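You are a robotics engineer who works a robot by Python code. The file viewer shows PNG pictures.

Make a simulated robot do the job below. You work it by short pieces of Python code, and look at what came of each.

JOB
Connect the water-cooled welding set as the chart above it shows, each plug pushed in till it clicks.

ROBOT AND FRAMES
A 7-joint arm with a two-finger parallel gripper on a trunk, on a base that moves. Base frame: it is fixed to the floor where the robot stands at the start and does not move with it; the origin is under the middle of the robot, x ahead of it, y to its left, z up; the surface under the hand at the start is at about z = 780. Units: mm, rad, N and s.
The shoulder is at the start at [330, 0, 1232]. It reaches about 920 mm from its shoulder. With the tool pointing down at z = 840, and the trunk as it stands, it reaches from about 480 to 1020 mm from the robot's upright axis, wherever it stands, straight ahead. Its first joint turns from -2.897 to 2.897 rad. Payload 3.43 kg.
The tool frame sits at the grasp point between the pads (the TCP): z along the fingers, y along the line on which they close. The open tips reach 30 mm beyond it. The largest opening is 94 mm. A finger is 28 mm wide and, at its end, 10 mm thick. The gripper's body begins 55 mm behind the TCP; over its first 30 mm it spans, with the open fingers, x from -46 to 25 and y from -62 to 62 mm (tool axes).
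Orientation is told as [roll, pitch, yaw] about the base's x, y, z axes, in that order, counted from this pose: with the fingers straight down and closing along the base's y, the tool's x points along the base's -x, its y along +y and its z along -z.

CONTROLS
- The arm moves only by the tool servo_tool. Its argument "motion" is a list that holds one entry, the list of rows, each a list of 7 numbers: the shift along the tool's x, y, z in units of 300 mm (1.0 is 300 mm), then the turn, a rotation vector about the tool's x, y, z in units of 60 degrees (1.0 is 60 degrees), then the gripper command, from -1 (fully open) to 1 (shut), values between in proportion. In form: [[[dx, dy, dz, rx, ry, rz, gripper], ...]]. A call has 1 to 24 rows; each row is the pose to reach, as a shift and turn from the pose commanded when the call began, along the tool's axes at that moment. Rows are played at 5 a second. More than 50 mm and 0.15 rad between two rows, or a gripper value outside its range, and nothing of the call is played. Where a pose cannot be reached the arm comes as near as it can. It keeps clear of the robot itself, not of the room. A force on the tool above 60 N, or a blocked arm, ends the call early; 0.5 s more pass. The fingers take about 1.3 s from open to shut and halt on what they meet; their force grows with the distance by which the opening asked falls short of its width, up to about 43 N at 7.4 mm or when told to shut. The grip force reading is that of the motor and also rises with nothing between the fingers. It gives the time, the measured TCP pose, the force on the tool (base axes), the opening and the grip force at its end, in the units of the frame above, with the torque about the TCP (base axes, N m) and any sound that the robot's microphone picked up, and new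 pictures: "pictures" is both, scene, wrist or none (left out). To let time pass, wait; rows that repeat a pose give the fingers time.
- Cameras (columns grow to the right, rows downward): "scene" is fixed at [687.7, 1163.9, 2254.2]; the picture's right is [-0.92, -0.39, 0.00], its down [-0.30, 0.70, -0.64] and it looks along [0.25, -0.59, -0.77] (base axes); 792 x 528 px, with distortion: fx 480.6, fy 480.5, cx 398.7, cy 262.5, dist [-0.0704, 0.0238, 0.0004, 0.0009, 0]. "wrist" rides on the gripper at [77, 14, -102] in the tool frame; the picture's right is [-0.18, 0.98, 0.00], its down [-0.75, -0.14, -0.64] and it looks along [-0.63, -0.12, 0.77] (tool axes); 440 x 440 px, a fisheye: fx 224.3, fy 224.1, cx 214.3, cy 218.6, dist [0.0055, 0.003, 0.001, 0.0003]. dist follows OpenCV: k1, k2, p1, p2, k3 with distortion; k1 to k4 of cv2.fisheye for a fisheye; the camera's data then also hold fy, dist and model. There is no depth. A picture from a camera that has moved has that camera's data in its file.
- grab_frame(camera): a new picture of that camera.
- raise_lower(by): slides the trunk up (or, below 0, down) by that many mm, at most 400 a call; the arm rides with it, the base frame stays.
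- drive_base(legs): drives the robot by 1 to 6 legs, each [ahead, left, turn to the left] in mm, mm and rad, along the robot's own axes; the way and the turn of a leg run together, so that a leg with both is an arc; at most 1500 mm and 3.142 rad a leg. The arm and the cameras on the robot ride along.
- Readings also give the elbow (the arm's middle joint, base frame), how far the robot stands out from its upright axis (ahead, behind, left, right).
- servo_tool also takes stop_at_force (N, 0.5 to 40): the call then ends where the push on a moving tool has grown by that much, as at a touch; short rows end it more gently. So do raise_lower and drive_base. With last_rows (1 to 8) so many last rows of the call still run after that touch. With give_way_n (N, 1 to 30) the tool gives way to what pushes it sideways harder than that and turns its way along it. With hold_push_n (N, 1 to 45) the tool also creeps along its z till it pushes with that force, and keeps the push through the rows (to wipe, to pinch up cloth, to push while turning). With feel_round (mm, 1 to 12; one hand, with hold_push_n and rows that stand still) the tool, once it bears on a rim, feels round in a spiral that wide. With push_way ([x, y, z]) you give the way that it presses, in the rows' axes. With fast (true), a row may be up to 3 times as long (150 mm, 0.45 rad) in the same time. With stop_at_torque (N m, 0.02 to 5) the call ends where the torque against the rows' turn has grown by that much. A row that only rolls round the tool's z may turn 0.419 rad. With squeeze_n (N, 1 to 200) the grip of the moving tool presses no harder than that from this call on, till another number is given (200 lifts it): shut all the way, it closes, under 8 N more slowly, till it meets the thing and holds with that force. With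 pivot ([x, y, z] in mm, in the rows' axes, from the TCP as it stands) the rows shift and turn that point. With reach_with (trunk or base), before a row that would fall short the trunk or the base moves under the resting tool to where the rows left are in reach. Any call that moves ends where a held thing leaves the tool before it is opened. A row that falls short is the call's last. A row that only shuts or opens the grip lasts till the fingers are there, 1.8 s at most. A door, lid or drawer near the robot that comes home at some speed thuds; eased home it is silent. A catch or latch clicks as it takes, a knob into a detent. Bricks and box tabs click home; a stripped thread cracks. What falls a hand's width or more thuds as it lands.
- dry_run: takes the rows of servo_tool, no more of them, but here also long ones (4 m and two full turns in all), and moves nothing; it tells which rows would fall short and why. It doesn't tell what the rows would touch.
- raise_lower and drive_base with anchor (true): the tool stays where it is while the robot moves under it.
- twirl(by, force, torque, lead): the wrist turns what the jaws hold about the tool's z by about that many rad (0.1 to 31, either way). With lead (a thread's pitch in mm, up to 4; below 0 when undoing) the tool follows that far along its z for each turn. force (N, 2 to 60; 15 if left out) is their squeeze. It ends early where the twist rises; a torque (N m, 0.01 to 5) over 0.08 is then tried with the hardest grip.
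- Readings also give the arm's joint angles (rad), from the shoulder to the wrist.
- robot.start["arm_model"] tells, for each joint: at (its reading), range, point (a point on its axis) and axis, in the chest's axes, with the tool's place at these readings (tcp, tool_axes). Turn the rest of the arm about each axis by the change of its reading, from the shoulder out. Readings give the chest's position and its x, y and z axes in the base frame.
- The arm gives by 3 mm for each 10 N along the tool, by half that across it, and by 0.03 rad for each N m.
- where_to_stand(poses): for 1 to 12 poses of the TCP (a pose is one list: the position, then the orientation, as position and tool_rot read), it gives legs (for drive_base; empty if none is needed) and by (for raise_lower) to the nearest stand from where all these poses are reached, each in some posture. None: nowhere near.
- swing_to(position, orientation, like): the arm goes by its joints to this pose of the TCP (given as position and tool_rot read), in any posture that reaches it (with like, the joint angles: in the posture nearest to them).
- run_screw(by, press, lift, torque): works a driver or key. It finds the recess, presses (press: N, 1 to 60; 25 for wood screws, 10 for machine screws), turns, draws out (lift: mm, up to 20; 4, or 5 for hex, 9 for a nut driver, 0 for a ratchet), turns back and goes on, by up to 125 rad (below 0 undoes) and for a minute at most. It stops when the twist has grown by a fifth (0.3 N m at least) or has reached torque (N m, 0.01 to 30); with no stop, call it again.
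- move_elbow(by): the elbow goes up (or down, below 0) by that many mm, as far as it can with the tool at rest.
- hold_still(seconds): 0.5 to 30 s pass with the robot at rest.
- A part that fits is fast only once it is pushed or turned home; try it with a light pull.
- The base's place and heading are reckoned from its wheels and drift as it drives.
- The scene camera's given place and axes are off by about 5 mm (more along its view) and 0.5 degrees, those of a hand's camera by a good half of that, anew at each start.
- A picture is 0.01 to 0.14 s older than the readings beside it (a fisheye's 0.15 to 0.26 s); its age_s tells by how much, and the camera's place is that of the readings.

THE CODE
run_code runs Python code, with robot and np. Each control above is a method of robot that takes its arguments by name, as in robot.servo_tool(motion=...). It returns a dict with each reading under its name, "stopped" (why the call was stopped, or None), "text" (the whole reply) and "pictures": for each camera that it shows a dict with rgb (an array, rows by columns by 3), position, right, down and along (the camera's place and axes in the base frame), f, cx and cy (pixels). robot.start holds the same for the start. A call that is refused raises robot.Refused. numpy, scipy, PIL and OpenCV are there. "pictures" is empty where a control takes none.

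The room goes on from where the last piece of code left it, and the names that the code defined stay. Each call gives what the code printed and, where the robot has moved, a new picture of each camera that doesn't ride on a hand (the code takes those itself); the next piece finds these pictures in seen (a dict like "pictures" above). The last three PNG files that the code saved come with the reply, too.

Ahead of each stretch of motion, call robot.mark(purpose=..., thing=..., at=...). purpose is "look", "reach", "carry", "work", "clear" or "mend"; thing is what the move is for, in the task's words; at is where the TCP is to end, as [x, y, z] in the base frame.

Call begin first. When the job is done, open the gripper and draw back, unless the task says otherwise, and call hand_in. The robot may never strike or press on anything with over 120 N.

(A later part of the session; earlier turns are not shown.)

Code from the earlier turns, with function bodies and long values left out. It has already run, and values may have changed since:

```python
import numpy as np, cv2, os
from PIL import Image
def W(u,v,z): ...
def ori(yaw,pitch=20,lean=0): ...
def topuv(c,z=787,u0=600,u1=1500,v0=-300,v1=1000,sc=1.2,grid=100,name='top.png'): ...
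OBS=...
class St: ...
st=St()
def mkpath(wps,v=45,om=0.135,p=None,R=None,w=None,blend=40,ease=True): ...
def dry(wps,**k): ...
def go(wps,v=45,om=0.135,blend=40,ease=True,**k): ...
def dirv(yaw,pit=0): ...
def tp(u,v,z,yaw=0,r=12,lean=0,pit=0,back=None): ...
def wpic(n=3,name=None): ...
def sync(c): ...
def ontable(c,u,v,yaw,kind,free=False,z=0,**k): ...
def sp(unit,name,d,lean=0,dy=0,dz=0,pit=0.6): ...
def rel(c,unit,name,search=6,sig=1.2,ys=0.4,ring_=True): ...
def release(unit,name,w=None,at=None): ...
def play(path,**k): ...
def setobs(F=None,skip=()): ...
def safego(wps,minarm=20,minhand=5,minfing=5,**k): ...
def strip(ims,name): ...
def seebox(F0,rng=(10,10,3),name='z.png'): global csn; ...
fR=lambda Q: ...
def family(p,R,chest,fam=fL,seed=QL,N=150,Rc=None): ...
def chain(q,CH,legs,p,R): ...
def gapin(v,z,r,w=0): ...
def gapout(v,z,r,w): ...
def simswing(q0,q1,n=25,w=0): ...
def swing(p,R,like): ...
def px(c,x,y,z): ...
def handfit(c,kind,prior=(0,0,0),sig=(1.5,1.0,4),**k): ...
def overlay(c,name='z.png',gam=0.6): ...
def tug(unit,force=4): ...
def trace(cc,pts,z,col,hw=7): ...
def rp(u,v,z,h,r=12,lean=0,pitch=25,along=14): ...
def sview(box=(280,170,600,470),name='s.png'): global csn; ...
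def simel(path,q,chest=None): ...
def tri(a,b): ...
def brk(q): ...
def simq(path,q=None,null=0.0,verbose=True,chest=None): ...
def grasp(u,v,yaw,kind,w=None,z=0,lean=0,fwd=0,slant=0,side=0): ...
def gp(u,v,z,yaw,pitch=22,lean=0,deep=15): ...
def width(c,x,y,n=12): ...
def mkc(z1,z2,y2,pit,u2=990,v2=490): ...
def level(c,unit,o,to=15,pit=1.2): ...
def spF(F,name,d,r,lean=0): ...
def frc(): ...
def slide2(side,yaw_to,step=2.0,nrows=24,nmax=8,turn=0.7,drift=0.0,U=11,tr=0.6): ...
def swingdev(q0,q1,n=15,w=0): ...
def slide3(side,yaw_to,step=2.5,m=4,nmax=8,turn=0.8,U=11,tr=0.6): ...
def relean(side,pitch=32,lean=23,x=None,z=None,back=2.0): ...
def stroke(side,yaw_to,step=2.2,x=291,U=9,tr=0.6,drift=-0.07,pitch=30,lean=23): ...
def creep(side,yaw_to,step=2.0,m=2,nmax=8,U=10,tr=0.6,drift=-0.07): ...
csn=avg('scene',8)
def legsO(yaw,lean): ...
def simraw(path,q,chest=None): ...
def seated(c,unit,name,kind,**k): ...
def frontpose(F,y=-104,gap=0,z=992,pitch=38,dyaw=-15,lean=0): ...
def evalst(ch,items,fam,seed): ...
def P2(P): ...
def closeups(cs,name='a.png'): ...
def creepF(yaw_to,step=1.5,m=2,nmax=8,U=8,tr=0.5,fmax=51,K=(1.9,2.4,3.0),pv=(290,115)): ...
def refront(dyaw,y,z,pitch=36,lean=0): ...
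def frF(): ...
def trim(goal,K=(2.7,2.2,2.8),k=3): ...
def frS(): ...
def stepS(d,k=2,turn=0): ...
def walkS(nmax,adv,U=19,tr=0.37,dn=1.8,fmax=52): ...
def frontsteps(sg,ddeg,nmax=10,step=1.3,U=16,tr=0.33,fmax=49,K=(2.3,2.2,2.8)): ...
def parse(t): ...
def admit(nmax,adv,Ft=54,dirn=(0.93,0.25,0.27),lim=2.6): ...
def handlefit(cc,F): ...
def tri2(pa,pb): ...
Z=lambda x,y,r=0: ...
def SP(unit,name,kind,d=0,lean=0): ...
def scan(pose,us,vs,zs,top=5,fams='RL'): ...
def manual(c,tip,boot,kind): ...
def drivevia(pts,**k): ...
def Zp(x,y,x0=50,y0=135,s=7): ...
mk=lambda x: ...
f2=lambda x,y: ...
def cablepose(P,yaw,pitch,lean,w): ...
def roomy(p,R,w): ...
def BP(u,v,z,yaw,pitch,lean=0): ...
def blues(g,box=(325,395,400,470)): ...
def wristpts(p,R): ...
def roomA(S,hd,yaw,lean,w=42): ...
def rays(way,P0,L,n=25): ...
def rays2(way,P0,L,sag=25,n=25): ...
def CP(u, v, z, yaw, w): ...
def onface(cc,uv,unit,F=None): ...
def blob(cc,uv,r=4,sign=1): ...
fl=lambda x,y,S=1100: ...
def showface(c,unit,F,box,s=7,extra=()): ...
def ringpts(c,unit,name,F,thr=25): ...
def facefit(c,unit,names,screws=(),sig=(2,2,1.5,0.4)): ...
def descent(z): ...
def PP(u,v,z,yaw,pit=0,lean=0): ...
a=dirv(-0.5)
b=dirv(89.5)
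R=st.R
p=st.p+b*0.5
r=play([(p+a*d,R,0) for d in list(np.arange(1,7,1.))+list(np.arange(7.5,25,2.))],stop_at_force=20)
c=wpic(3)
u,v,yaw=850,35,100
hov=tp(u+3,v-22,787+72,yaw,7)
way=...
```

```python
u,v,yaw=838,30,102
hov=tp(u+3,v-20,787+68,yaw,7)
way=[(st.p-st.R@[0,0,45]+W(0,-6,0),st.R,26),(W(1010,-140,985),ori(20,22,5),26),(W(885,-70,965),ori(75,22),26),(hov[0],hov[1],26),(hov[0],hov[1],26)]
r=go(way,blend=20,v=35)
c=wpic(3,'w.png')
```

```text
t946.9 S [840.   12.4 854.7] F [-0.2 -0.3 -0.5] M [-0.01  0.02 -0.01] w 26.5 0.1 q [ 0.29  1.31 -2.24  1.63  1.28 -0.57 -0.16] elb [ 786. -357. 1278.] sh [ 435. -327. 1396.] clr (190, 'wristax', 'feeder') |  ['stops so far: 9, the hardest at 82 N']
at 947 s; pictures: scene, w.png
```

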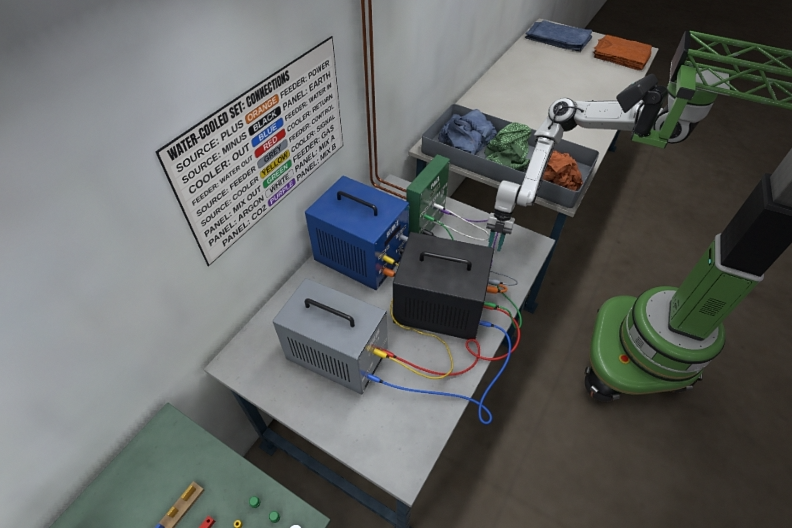

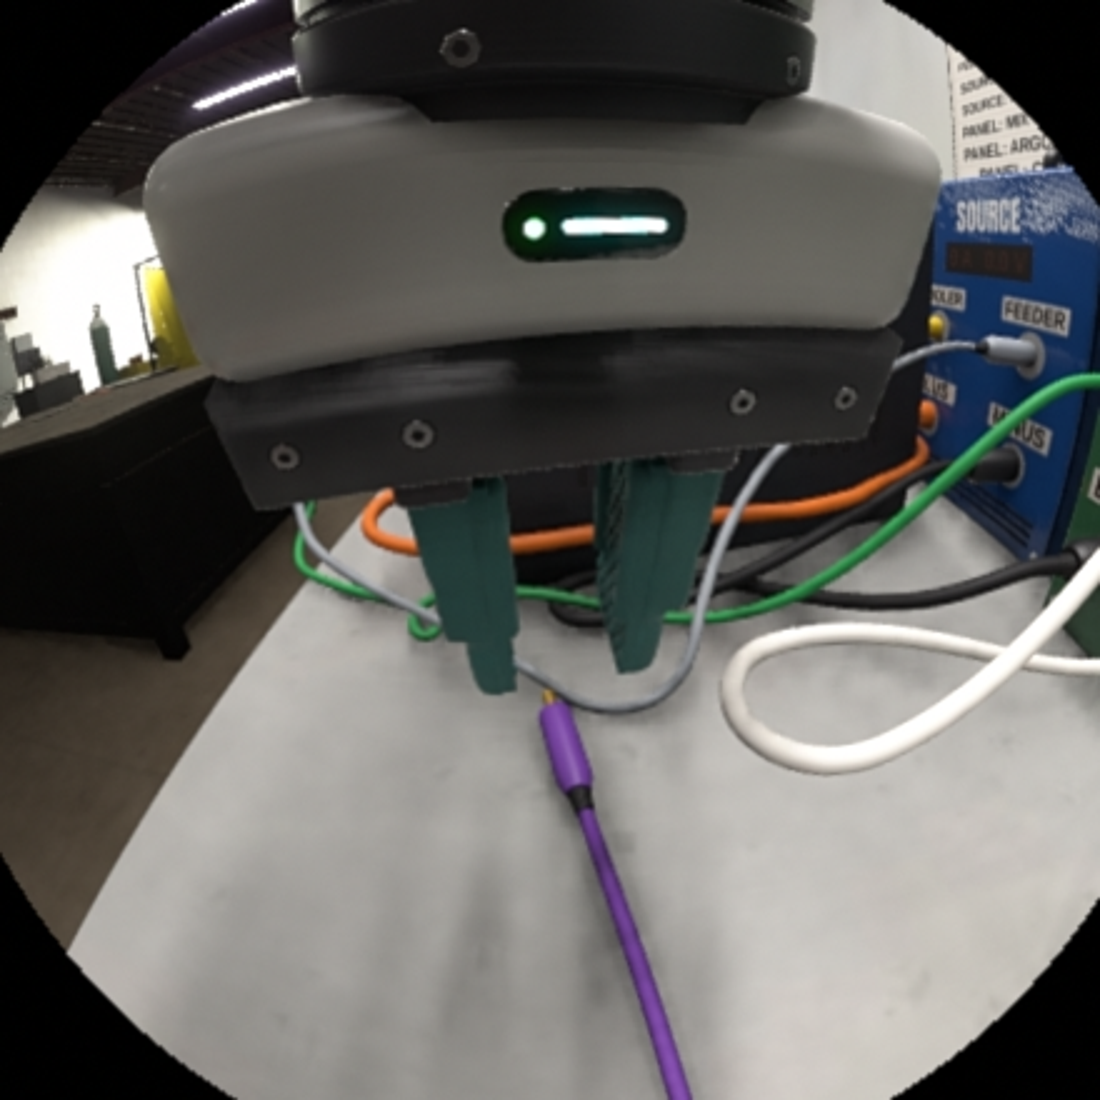

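```python
S=px(c,552,705,790); xy,im=ontable(c,S[0],S[1],106,'gas'); im.save('b.png'); u,v,yaw=xy[:3]
assert abs(yaw-106)<7
sync(c); simq(mkpath([(*tp(u,v,787,yaw,7),26)],v=20))
c=grasp(u,v,yaw,'gas',26,fwd=-1.5)
```

```text
on table [835.5  31.8 104.8  -0.3] rms 0.41
5 rows; end q [ 0.17  1.18 -2.24  1.38  1.4  -0.51 -0.37] elb [ 770. -312. 1233.] arm (155, 'feeder', 'fore', 4) hand (114, 'feeder', 'body', 4) fing (112, 'feeder', 4) margin (0.32, 'j3', 0) err 0.0
t948.3 S [835.6  30.  793.5] F [ 0.5  1.3 -0.4] M [0.02 0.   0.  ] w 26.5 0.0 q [ 0.19  1.18 -2.23  1.4   1.38 -0.53 -0.36] elb [ 774. -320. 1234.] sh [ 435. -327. 1396.] clr (157, 'fore', 'feeder') |  ['stops so far: 9, the hardest at 82 N']
t949.8 S [835.6  30.8 786.2] F [-0.4 -0.9  1.2] M [-0.04  0.04  0.02] w 26.5 0.0 q [ 0.18  1.17 -2.22  1.37  1.39 -0.53 -0.38] elb [ 768. -316. 1231.] sh [ 435. -327. 1396.] clr (155, 'fore', 'feeder') | stopped in row 5: the force on the tool changed by as much as was asked; th ['stops so far: 9, the hardest at 82 N']
t950.9 S [835.8  30.8 786.2] F [-0.4 -0.3  1.1] M [0.01 0.   0.01] w 12.4 42.6 q [ 0.18  1.17 -2.22  1.37  1.39 -0.53 -0.38] elb [ 768. -316. 1231.] sh [ 435. -327. 1396.] clr (155, 'fore', 'feeder') |  ['mean force: [-0.17, -0.12, 1.62]', 'stops so far: 9, the hardest at 82 N']
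expected along, up 1.0 1.1
in hand: along,up,tilt,left,yaw [ 3.4  1.2  0.9 -0.2  0.1] rms 0.38
at 951 s; pictures: scene, w.png, a.png, h.png
```

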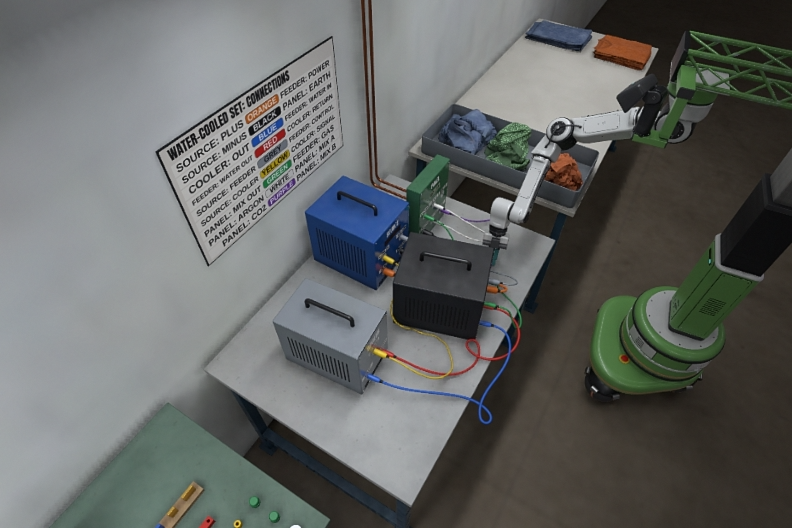

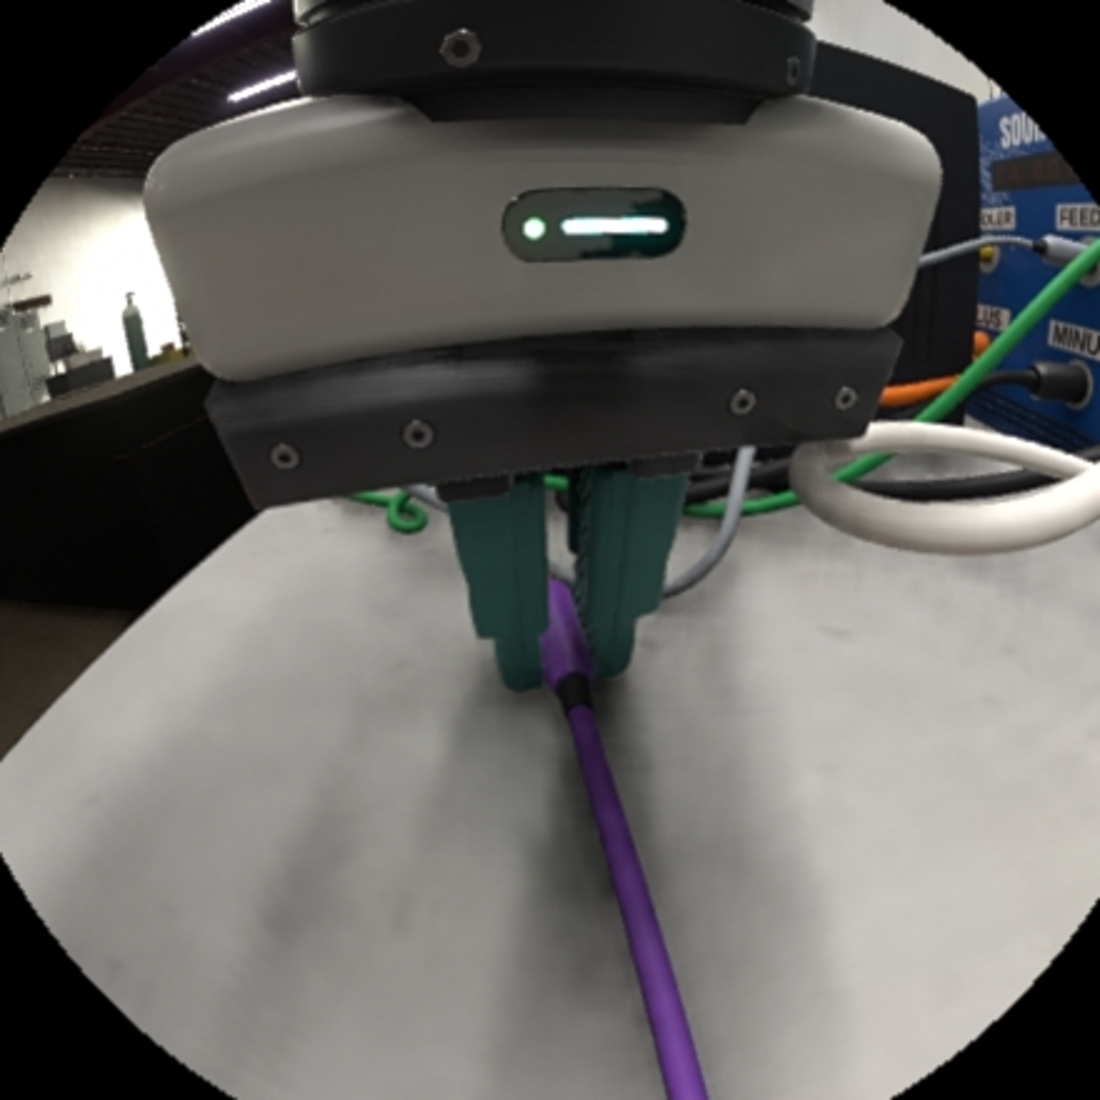

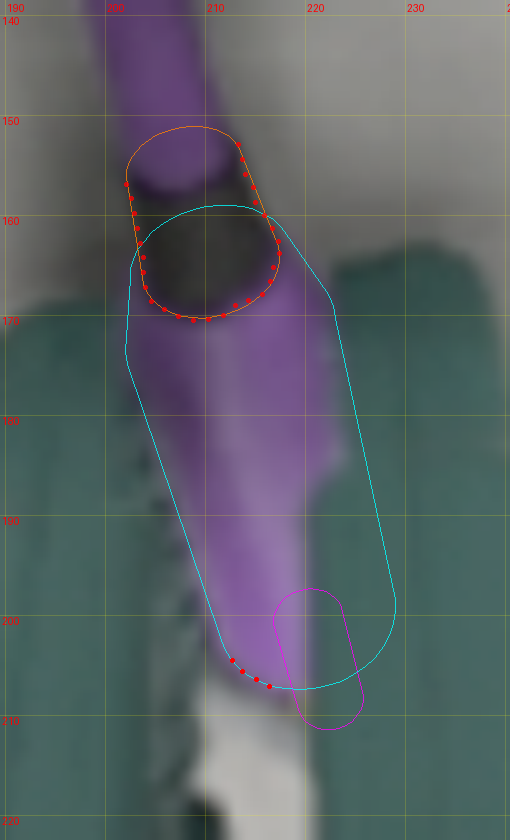

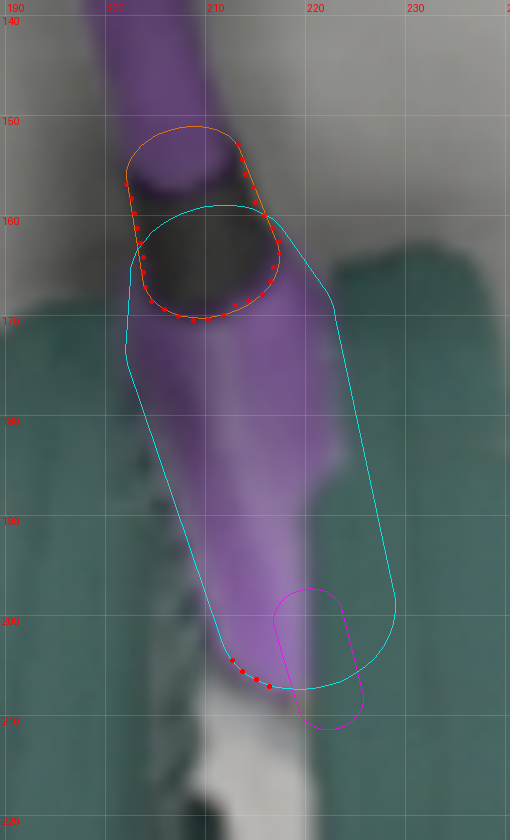

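```python
T=sp('panel','MIX B',21,0); T2=sp('panel','MIX B',50,0,dz=4)
robot.mark(purpose='carry',thing='purple plug to PANEL: MIX B',at=[float(x) for x in T[0]])
way=[PP(836,22,815,104),PP(850,5,905,90),PP(940,-55,965,48),PP(1035,-100,950,8),(T2[0],T2[1],0),(T[0],T[1],0)]
r=safego(way+[(T[0],T[1],0)],v=30,blend=20,minhand=5,minfing=5)
r=play([(T[0],T[1],0)]*2)
c=wpic(4); hx3,im=handfit(c,'gas',prior=tuple(st.hx[:3]),sig=(1.,0.5,2))
F=facefit(c,'panel',('MIX B','CO2','ARGON','MIX OUT','MIX A'),sig=(1.5,1.5,1,0.3)); o,F2=rel(c,'panel','MIX B',sig=1.)
showface(c,'panel',F,(160,70,420,260),6,[(110,-49.5),(-110,-49.5)]).save('b.png')
```

```text
19 rows; end q [ 0.28  1.19 -1.81  1.18  0.9  -1.08  1.29] elb [ 777. -344. 1249.] arm (104, 'panel', 'wristax', 18) hand (29, 'panel', 'body', 18) fing (27, 'panel', 18) margin (0.33, 'j3', 0) err 0.0
t955.3 S [1105.9 -106.9  929.2] F [-0.3  0.9 -0.2] M [-0.01 -0.   -0.01] w 12.4 42.9 q [ 0.29  1.16 -1.78  1.18  0.87 -1.1   1.28] elb [ 772. -345. 1244.] sh [ 435. -326. 1397.] clr (105, 'wristax', 'panel') |  ['stops so far: 9, the hardest at 82 N']
t955.8 S [1104.8 -105.3  928.3] F [ 0.1  0.4 -1.1] M [ 0.03  0.01 -0.02] w 12.4 42.9 q [ 0.29  1.16 -1.78  1.18  0.87 -1.09  1.27] elb [ 774. -347. 1242.] sh [ 435. -326. 1397.] clr (104, 'wristax', 'panel') |  ['mean force: [-0.03, 0.11, -0.41]', 'stops so far: 9, the hardest at 82 N']
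in hand: along,up,tilt,left,yaw [ 3.3  1.2  1.2 -0.4  0.2] rms 0.55
face [1131.8  -31.9  839.7   -0.3] {'MIX B': 6, 'CO2': 7, 'ARGON': 30, 'MIX OUT': 0, 'MIX A': 20} chi 62.4
rel: shoulder before, tip left, tip up [21.1  0.   0.1] yaw,pitch [-0.   0.7] face [1131.1  -31.5  840.4   -0.4] [] 3 edge pts, chi 1.9
at 956 s; pictures: scene, a.png, b.png
```

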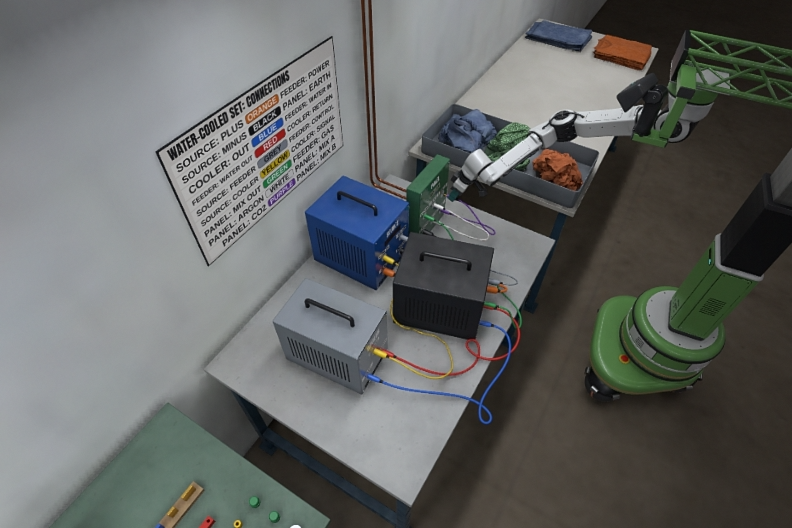

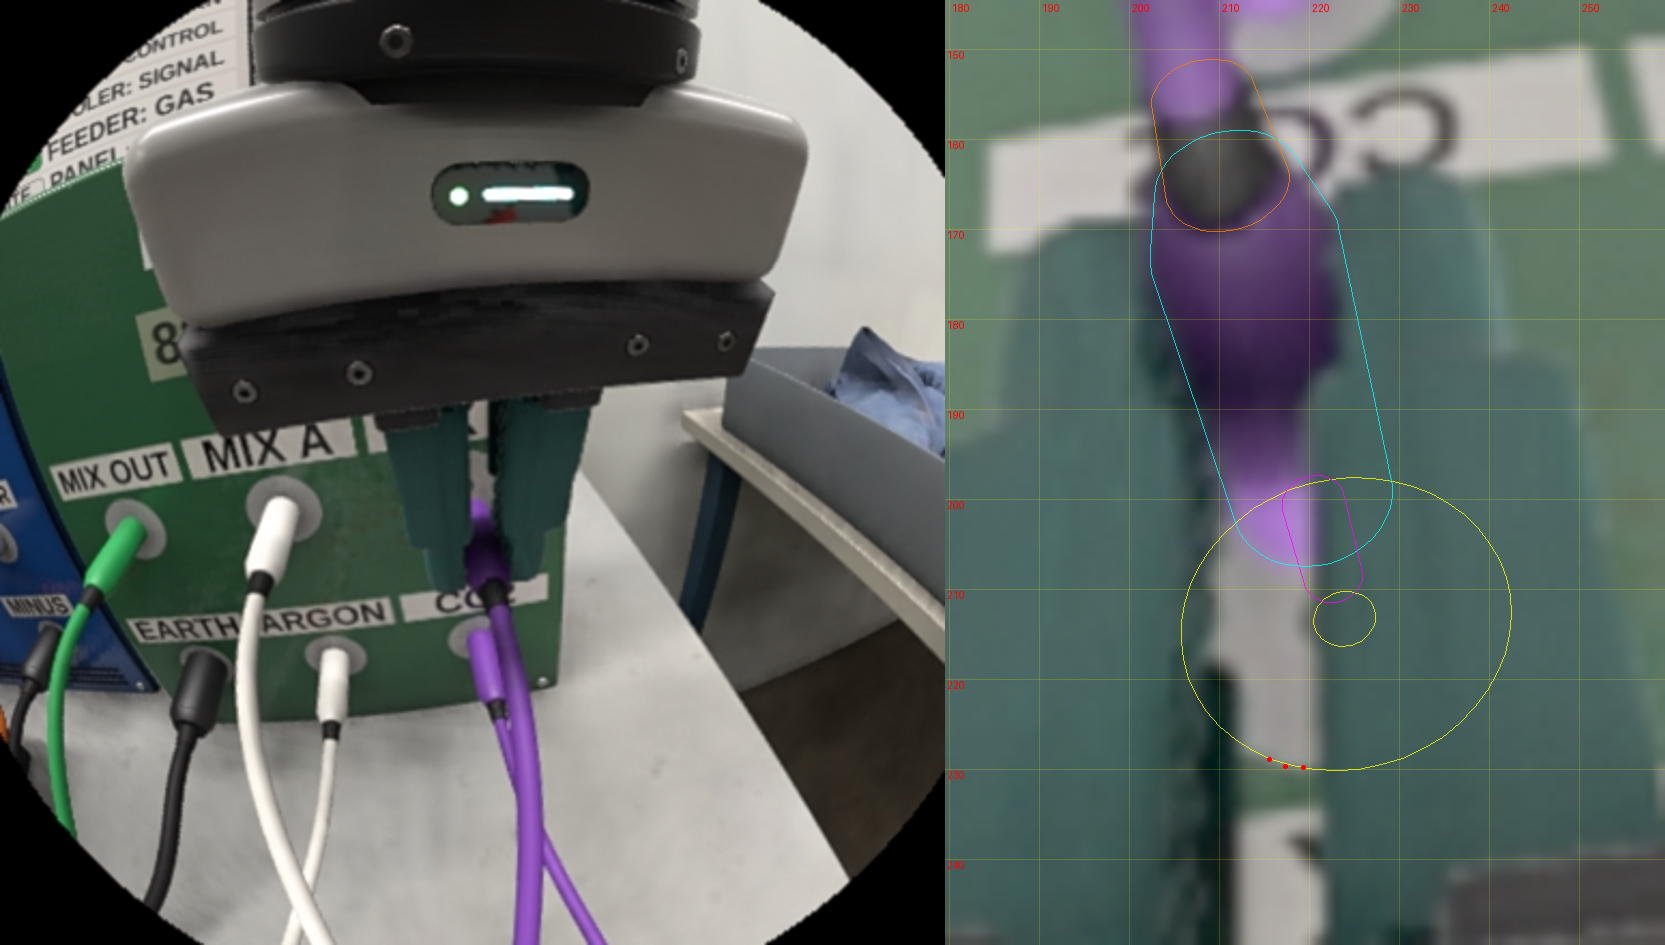

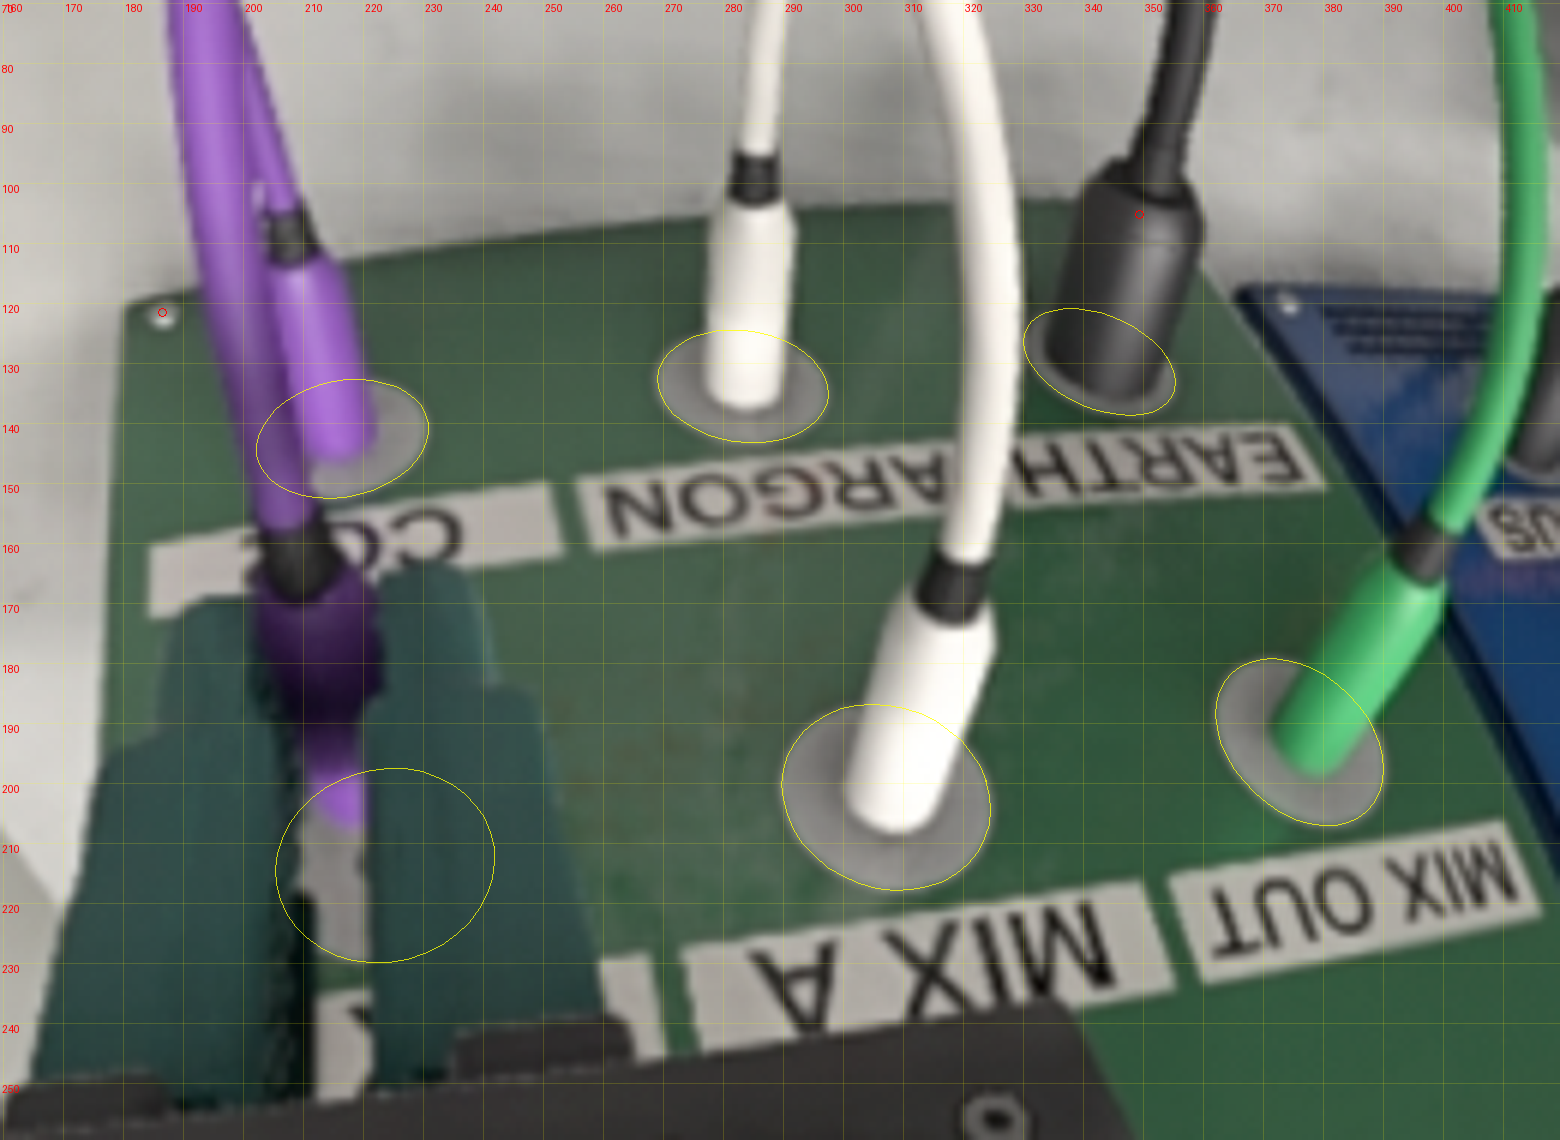

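```python
a=dirv(-0.4); b=dirv(89.6); R=st.R; p=st.p-b*0.6+[0,0,1.3]
robot.mark(purpose='work',thing='push the plug into PANEL: MIX B',at=[float(x) for x in p+a*21.5])
r=play([(p+a*d,R,0) for d in [2,4,5.5,7,8,9,10,11]+list(np.arange(12.5,30,2.))],stop_at_force=20); st.snap='snap' in r['text']; print(st.snap)
if st.snap: tug('panel',5)
c=wpic(3); o,F=rel(c,'panel','MIX B',sig=1.)
```

```text
t960.0 S [1127.3 -107.2  928.3] F [-2.8 -0.1  0.7] M [ 0.01  0.01 -0.01] w 12.4 43.5 q [ 0.22  1.17 -1.74  1.03  0.92 -1.06  1.19] elb [ 775. -321. 1246.] sh [ 435. -326. 1397.] clr (86, 'wristax', 'panel') | stopped in row 17: the force on the tool changed by as much as was asked; t ['heard: snap', 'stops so far: 9, the hardest at 82 N']
True
t960.9 S [1127.  -106.5  927.4] F [ 7.9  1.4 -3.4] M [ 0.04 -0.09  0.04] w 12.4 42.7 q [ 0.24  1.16 -1.75  1.06  0.9  -1.05  1.2 ] elb [ 774. -324. 1246.] sh [ 436. -326. 1397.] clr (88, 'wristax', 'panel') |  ['mean force: [9.88, 0.5, -4.07]', 'stops so far: 9, the hardest at 82 N']
   pull 9.8 N, hand moved 0.5
rel: shoulder before, tip left, tip up [0.7 0.2 1.2] yaw,pitch [-0.1  1.1] face [1131.2  -31.2  840.1   -0.4] [] 3 edge pts, chi 1.1
at 961 s; pictures: scene, a.png
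```

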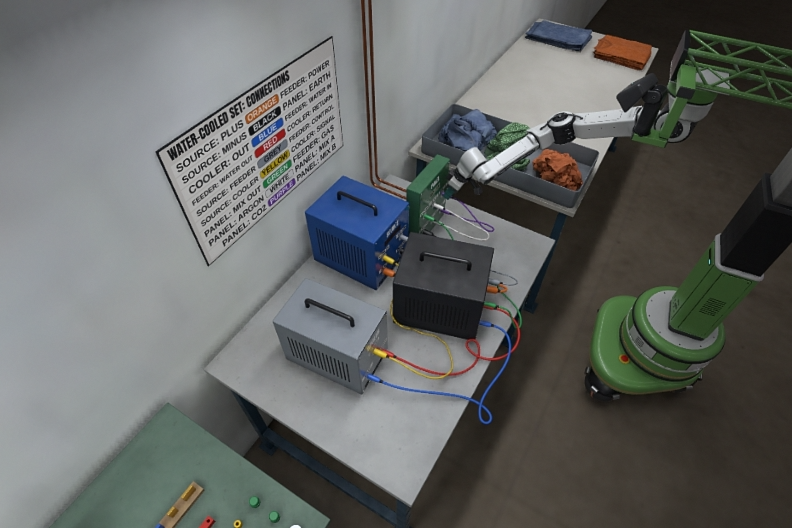

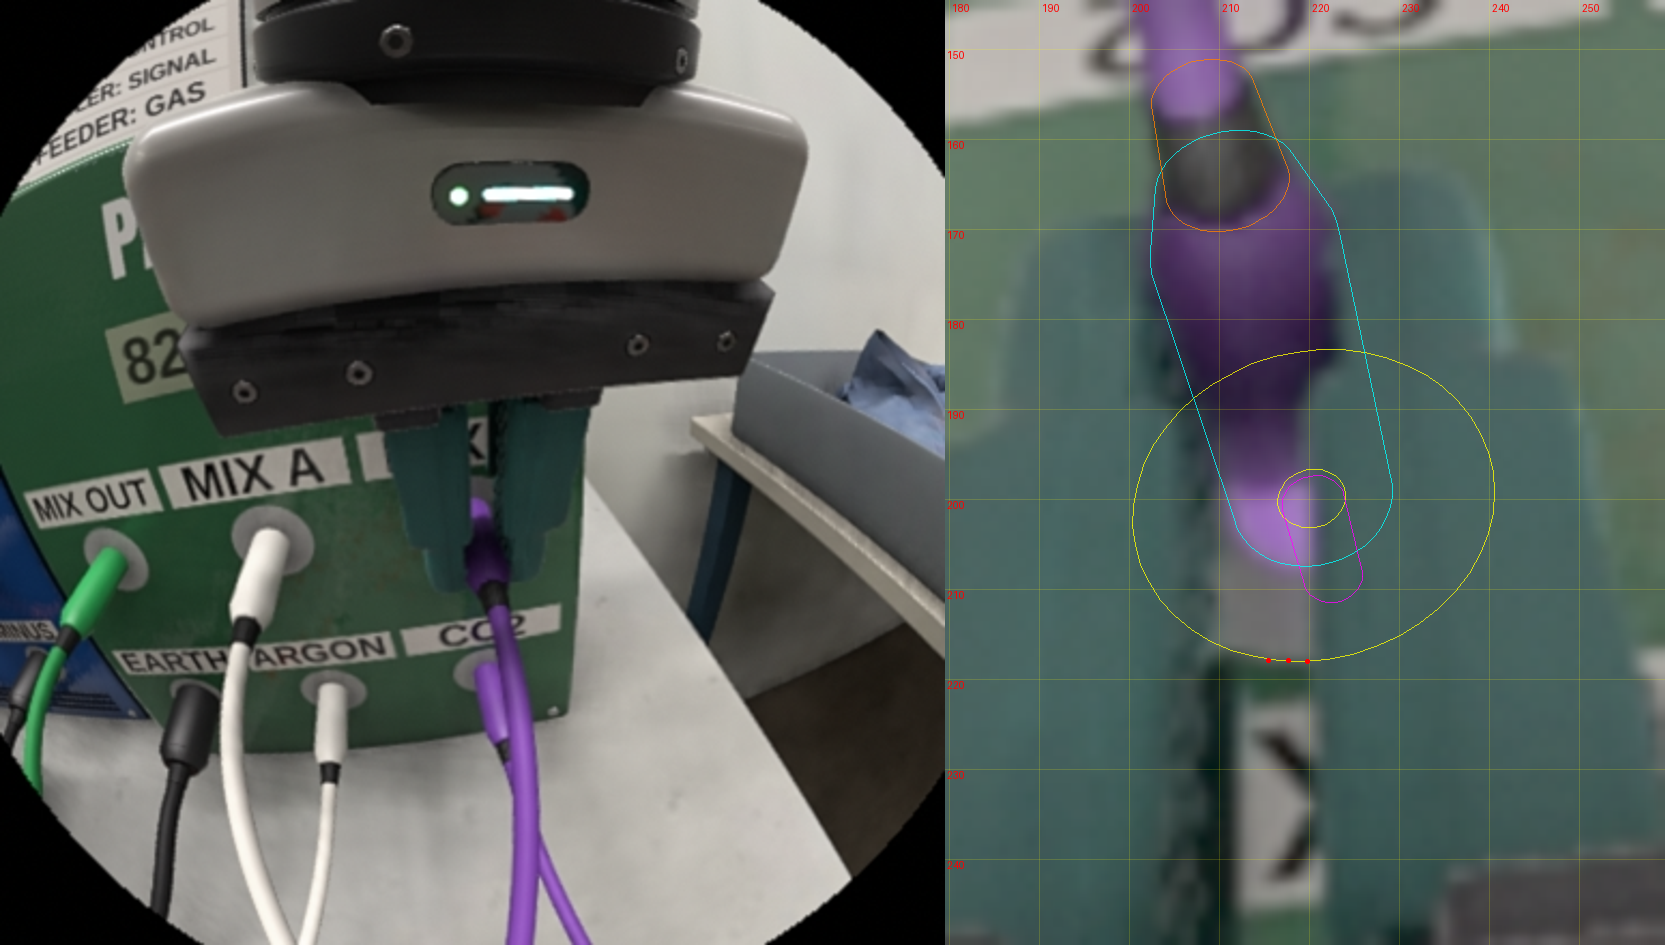

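```python
release('panel','MIX B',w=30); st.hx=np.zeros(5); st.held=0; setobs(); OBS['cooler']['b']=[1,300,-95,97,1011]
E_=(W(850,-130,1060),ori(35,22),70)
robot.mark(purpose='clear',thing='purple plug in PANEL: MIX B',at=[float(x) for x in E_[0]])
r=safego([(st.p-st.R@[0,0,50],st.R,30),(W(990,-125,1050),ori(10,22),50),E_],blend=25,v=40,minfing=4,minhand=4)
c=wpic(4,'w.png'); sview((230,120,690,480),'s.png')
```

```text
t962.5 S [1127.2 -107.   929.9] F [0.1 0.  0. ] M [ 0.    0.   -0.02] w 30.7 0.1 q [ 0.23  1.16 -1.74  1.05  0.91 -1.05  1.2 ] elb [ 775. -325. 1244.] sh [ 435. -326. 1397.] clr (87, 'wristax', 'panel') |  ['mean force: [-0.9, -0.27, -0.35]', 'stops so far: 9, the hardest at 82 N']
9 rows; end q [ 0.78  1.27 -1.96  2.27  0.74 -1.32  1.14] elb [ 734. -511. 1272.] arm (105, 'panel', 'wristax', 0) hand (15, 'panel', 'body', 0) fing (9, 'pMIX B', 0) margin (0.3, 'j4', 8) err 0.0
t965.5 S [ 870.4 -113.4 1032.7] F [-0.4  0.2  0.7] M [-0.02 -0.01  0.03] w 69.9 0.0 q [ 0.78  1.26 -1.96  2.28  0.74 -1.33  1.15] elb [ 736. -510. 1269.] sh [ 435. -326. 1397.] clr (341, 'wristax', 'feeder') |  ['stops so far: 9, the hardest at 82 N']
at 965 s; pictures: scene, w.png, s.png
```

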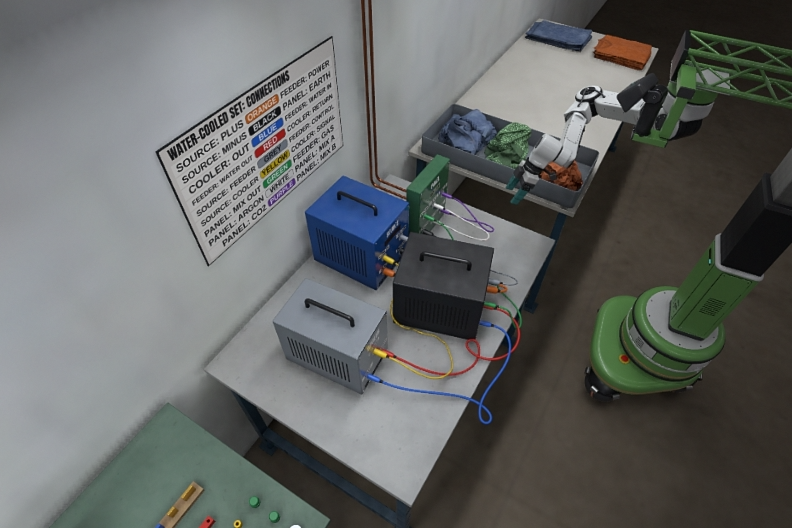

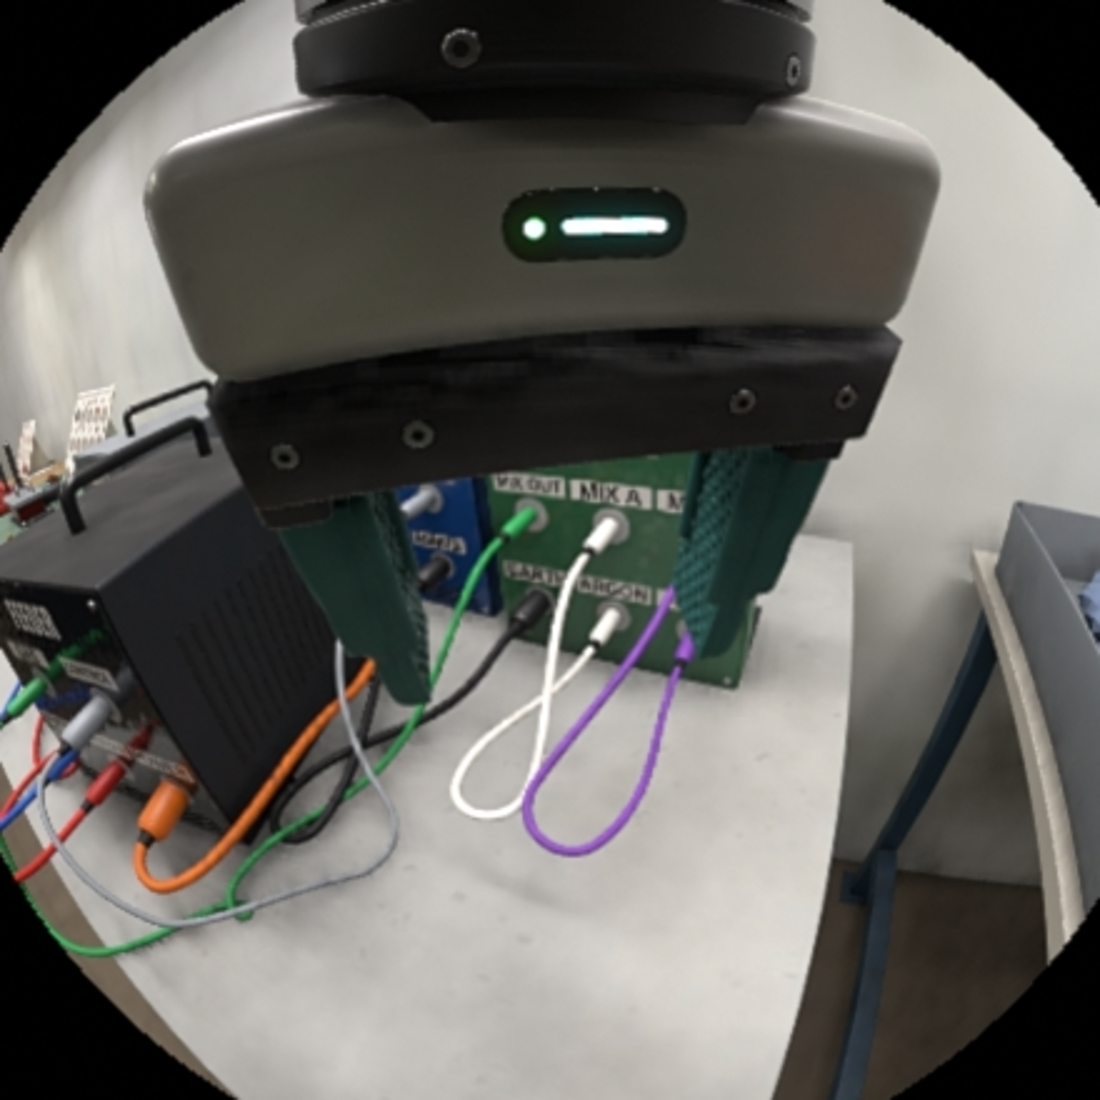

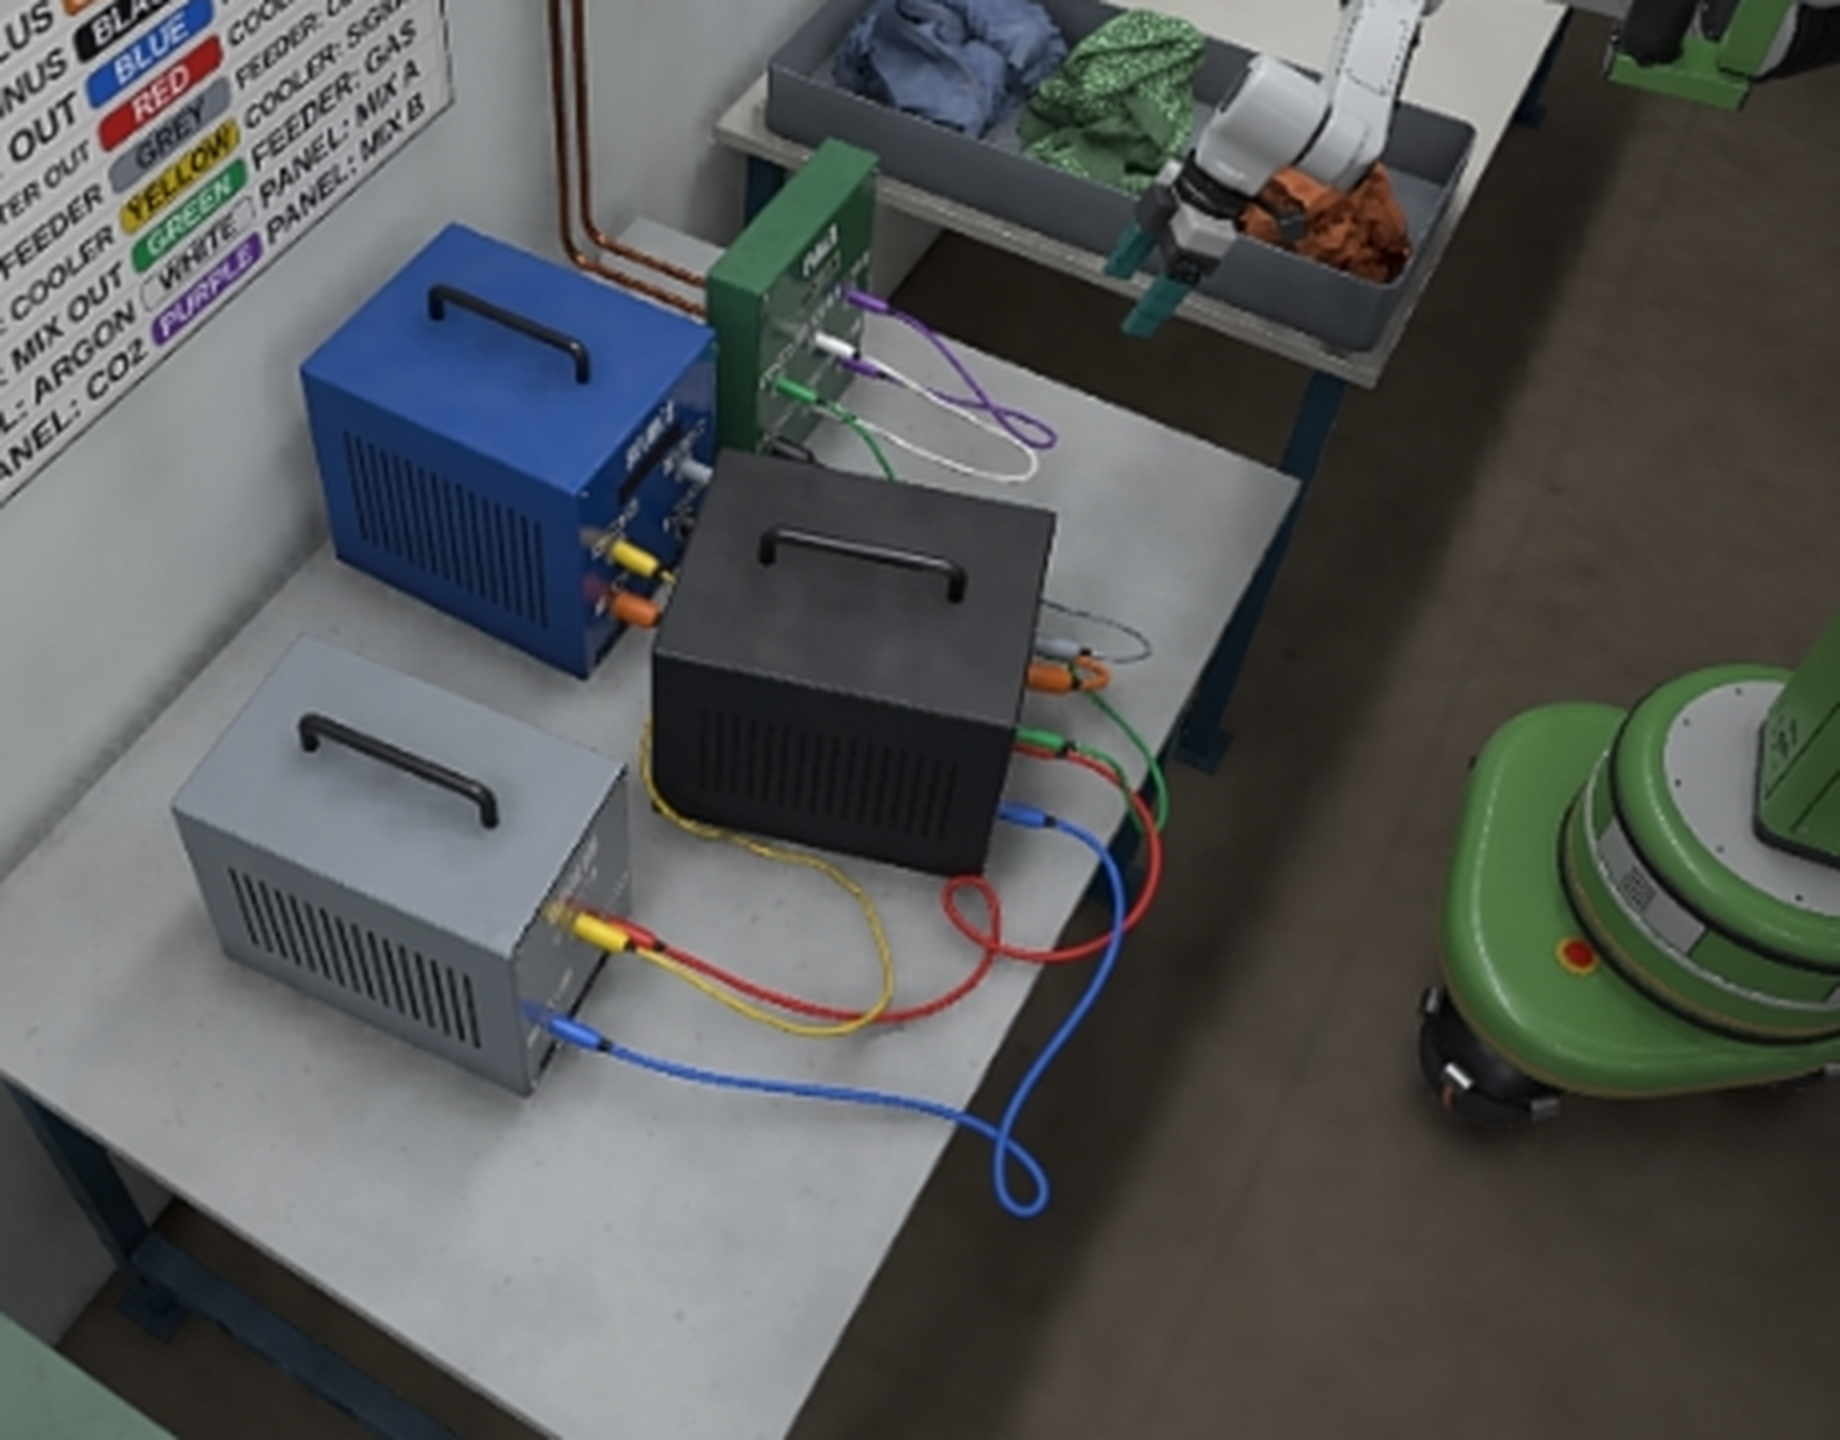

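```python
Fn=seebox([773.7,246.6,840,17.0],rng=(6,6,2),name='z.png')
c0=dict(csn); c0['rgb']=robot.start['pictures']['scene']['rgb']
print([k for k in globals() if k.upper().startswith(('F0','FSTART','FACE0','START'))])
h1,_=handlefit(csn,Fn); print('handle now',h1.round(1))
im0=Image.fromarray(c0['rgb']).crop((260,140,540,410)).resize((840,810),Image.LANCZOS); im1=Image.fromarray(csn['rgb']).crop((260,140,540,410)).resize((840,810),Image.LANCZOS); strip([im0,im1],'a.png')
for nm in ('F0','FACE0','FSTART'):
    if nm in globals(): print(nm,globals()[nm])
```

```text
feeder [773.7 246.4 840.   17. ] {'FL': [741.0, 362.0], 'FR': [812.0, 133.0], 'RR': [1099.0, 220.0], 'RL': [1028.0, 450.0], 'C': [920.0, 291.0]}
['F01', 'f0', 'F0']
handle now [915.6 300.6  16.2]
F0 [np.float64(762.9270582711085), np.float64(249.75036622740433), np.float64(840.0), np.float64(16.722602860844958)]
at 965 s; pictures: z.png, a.png
```

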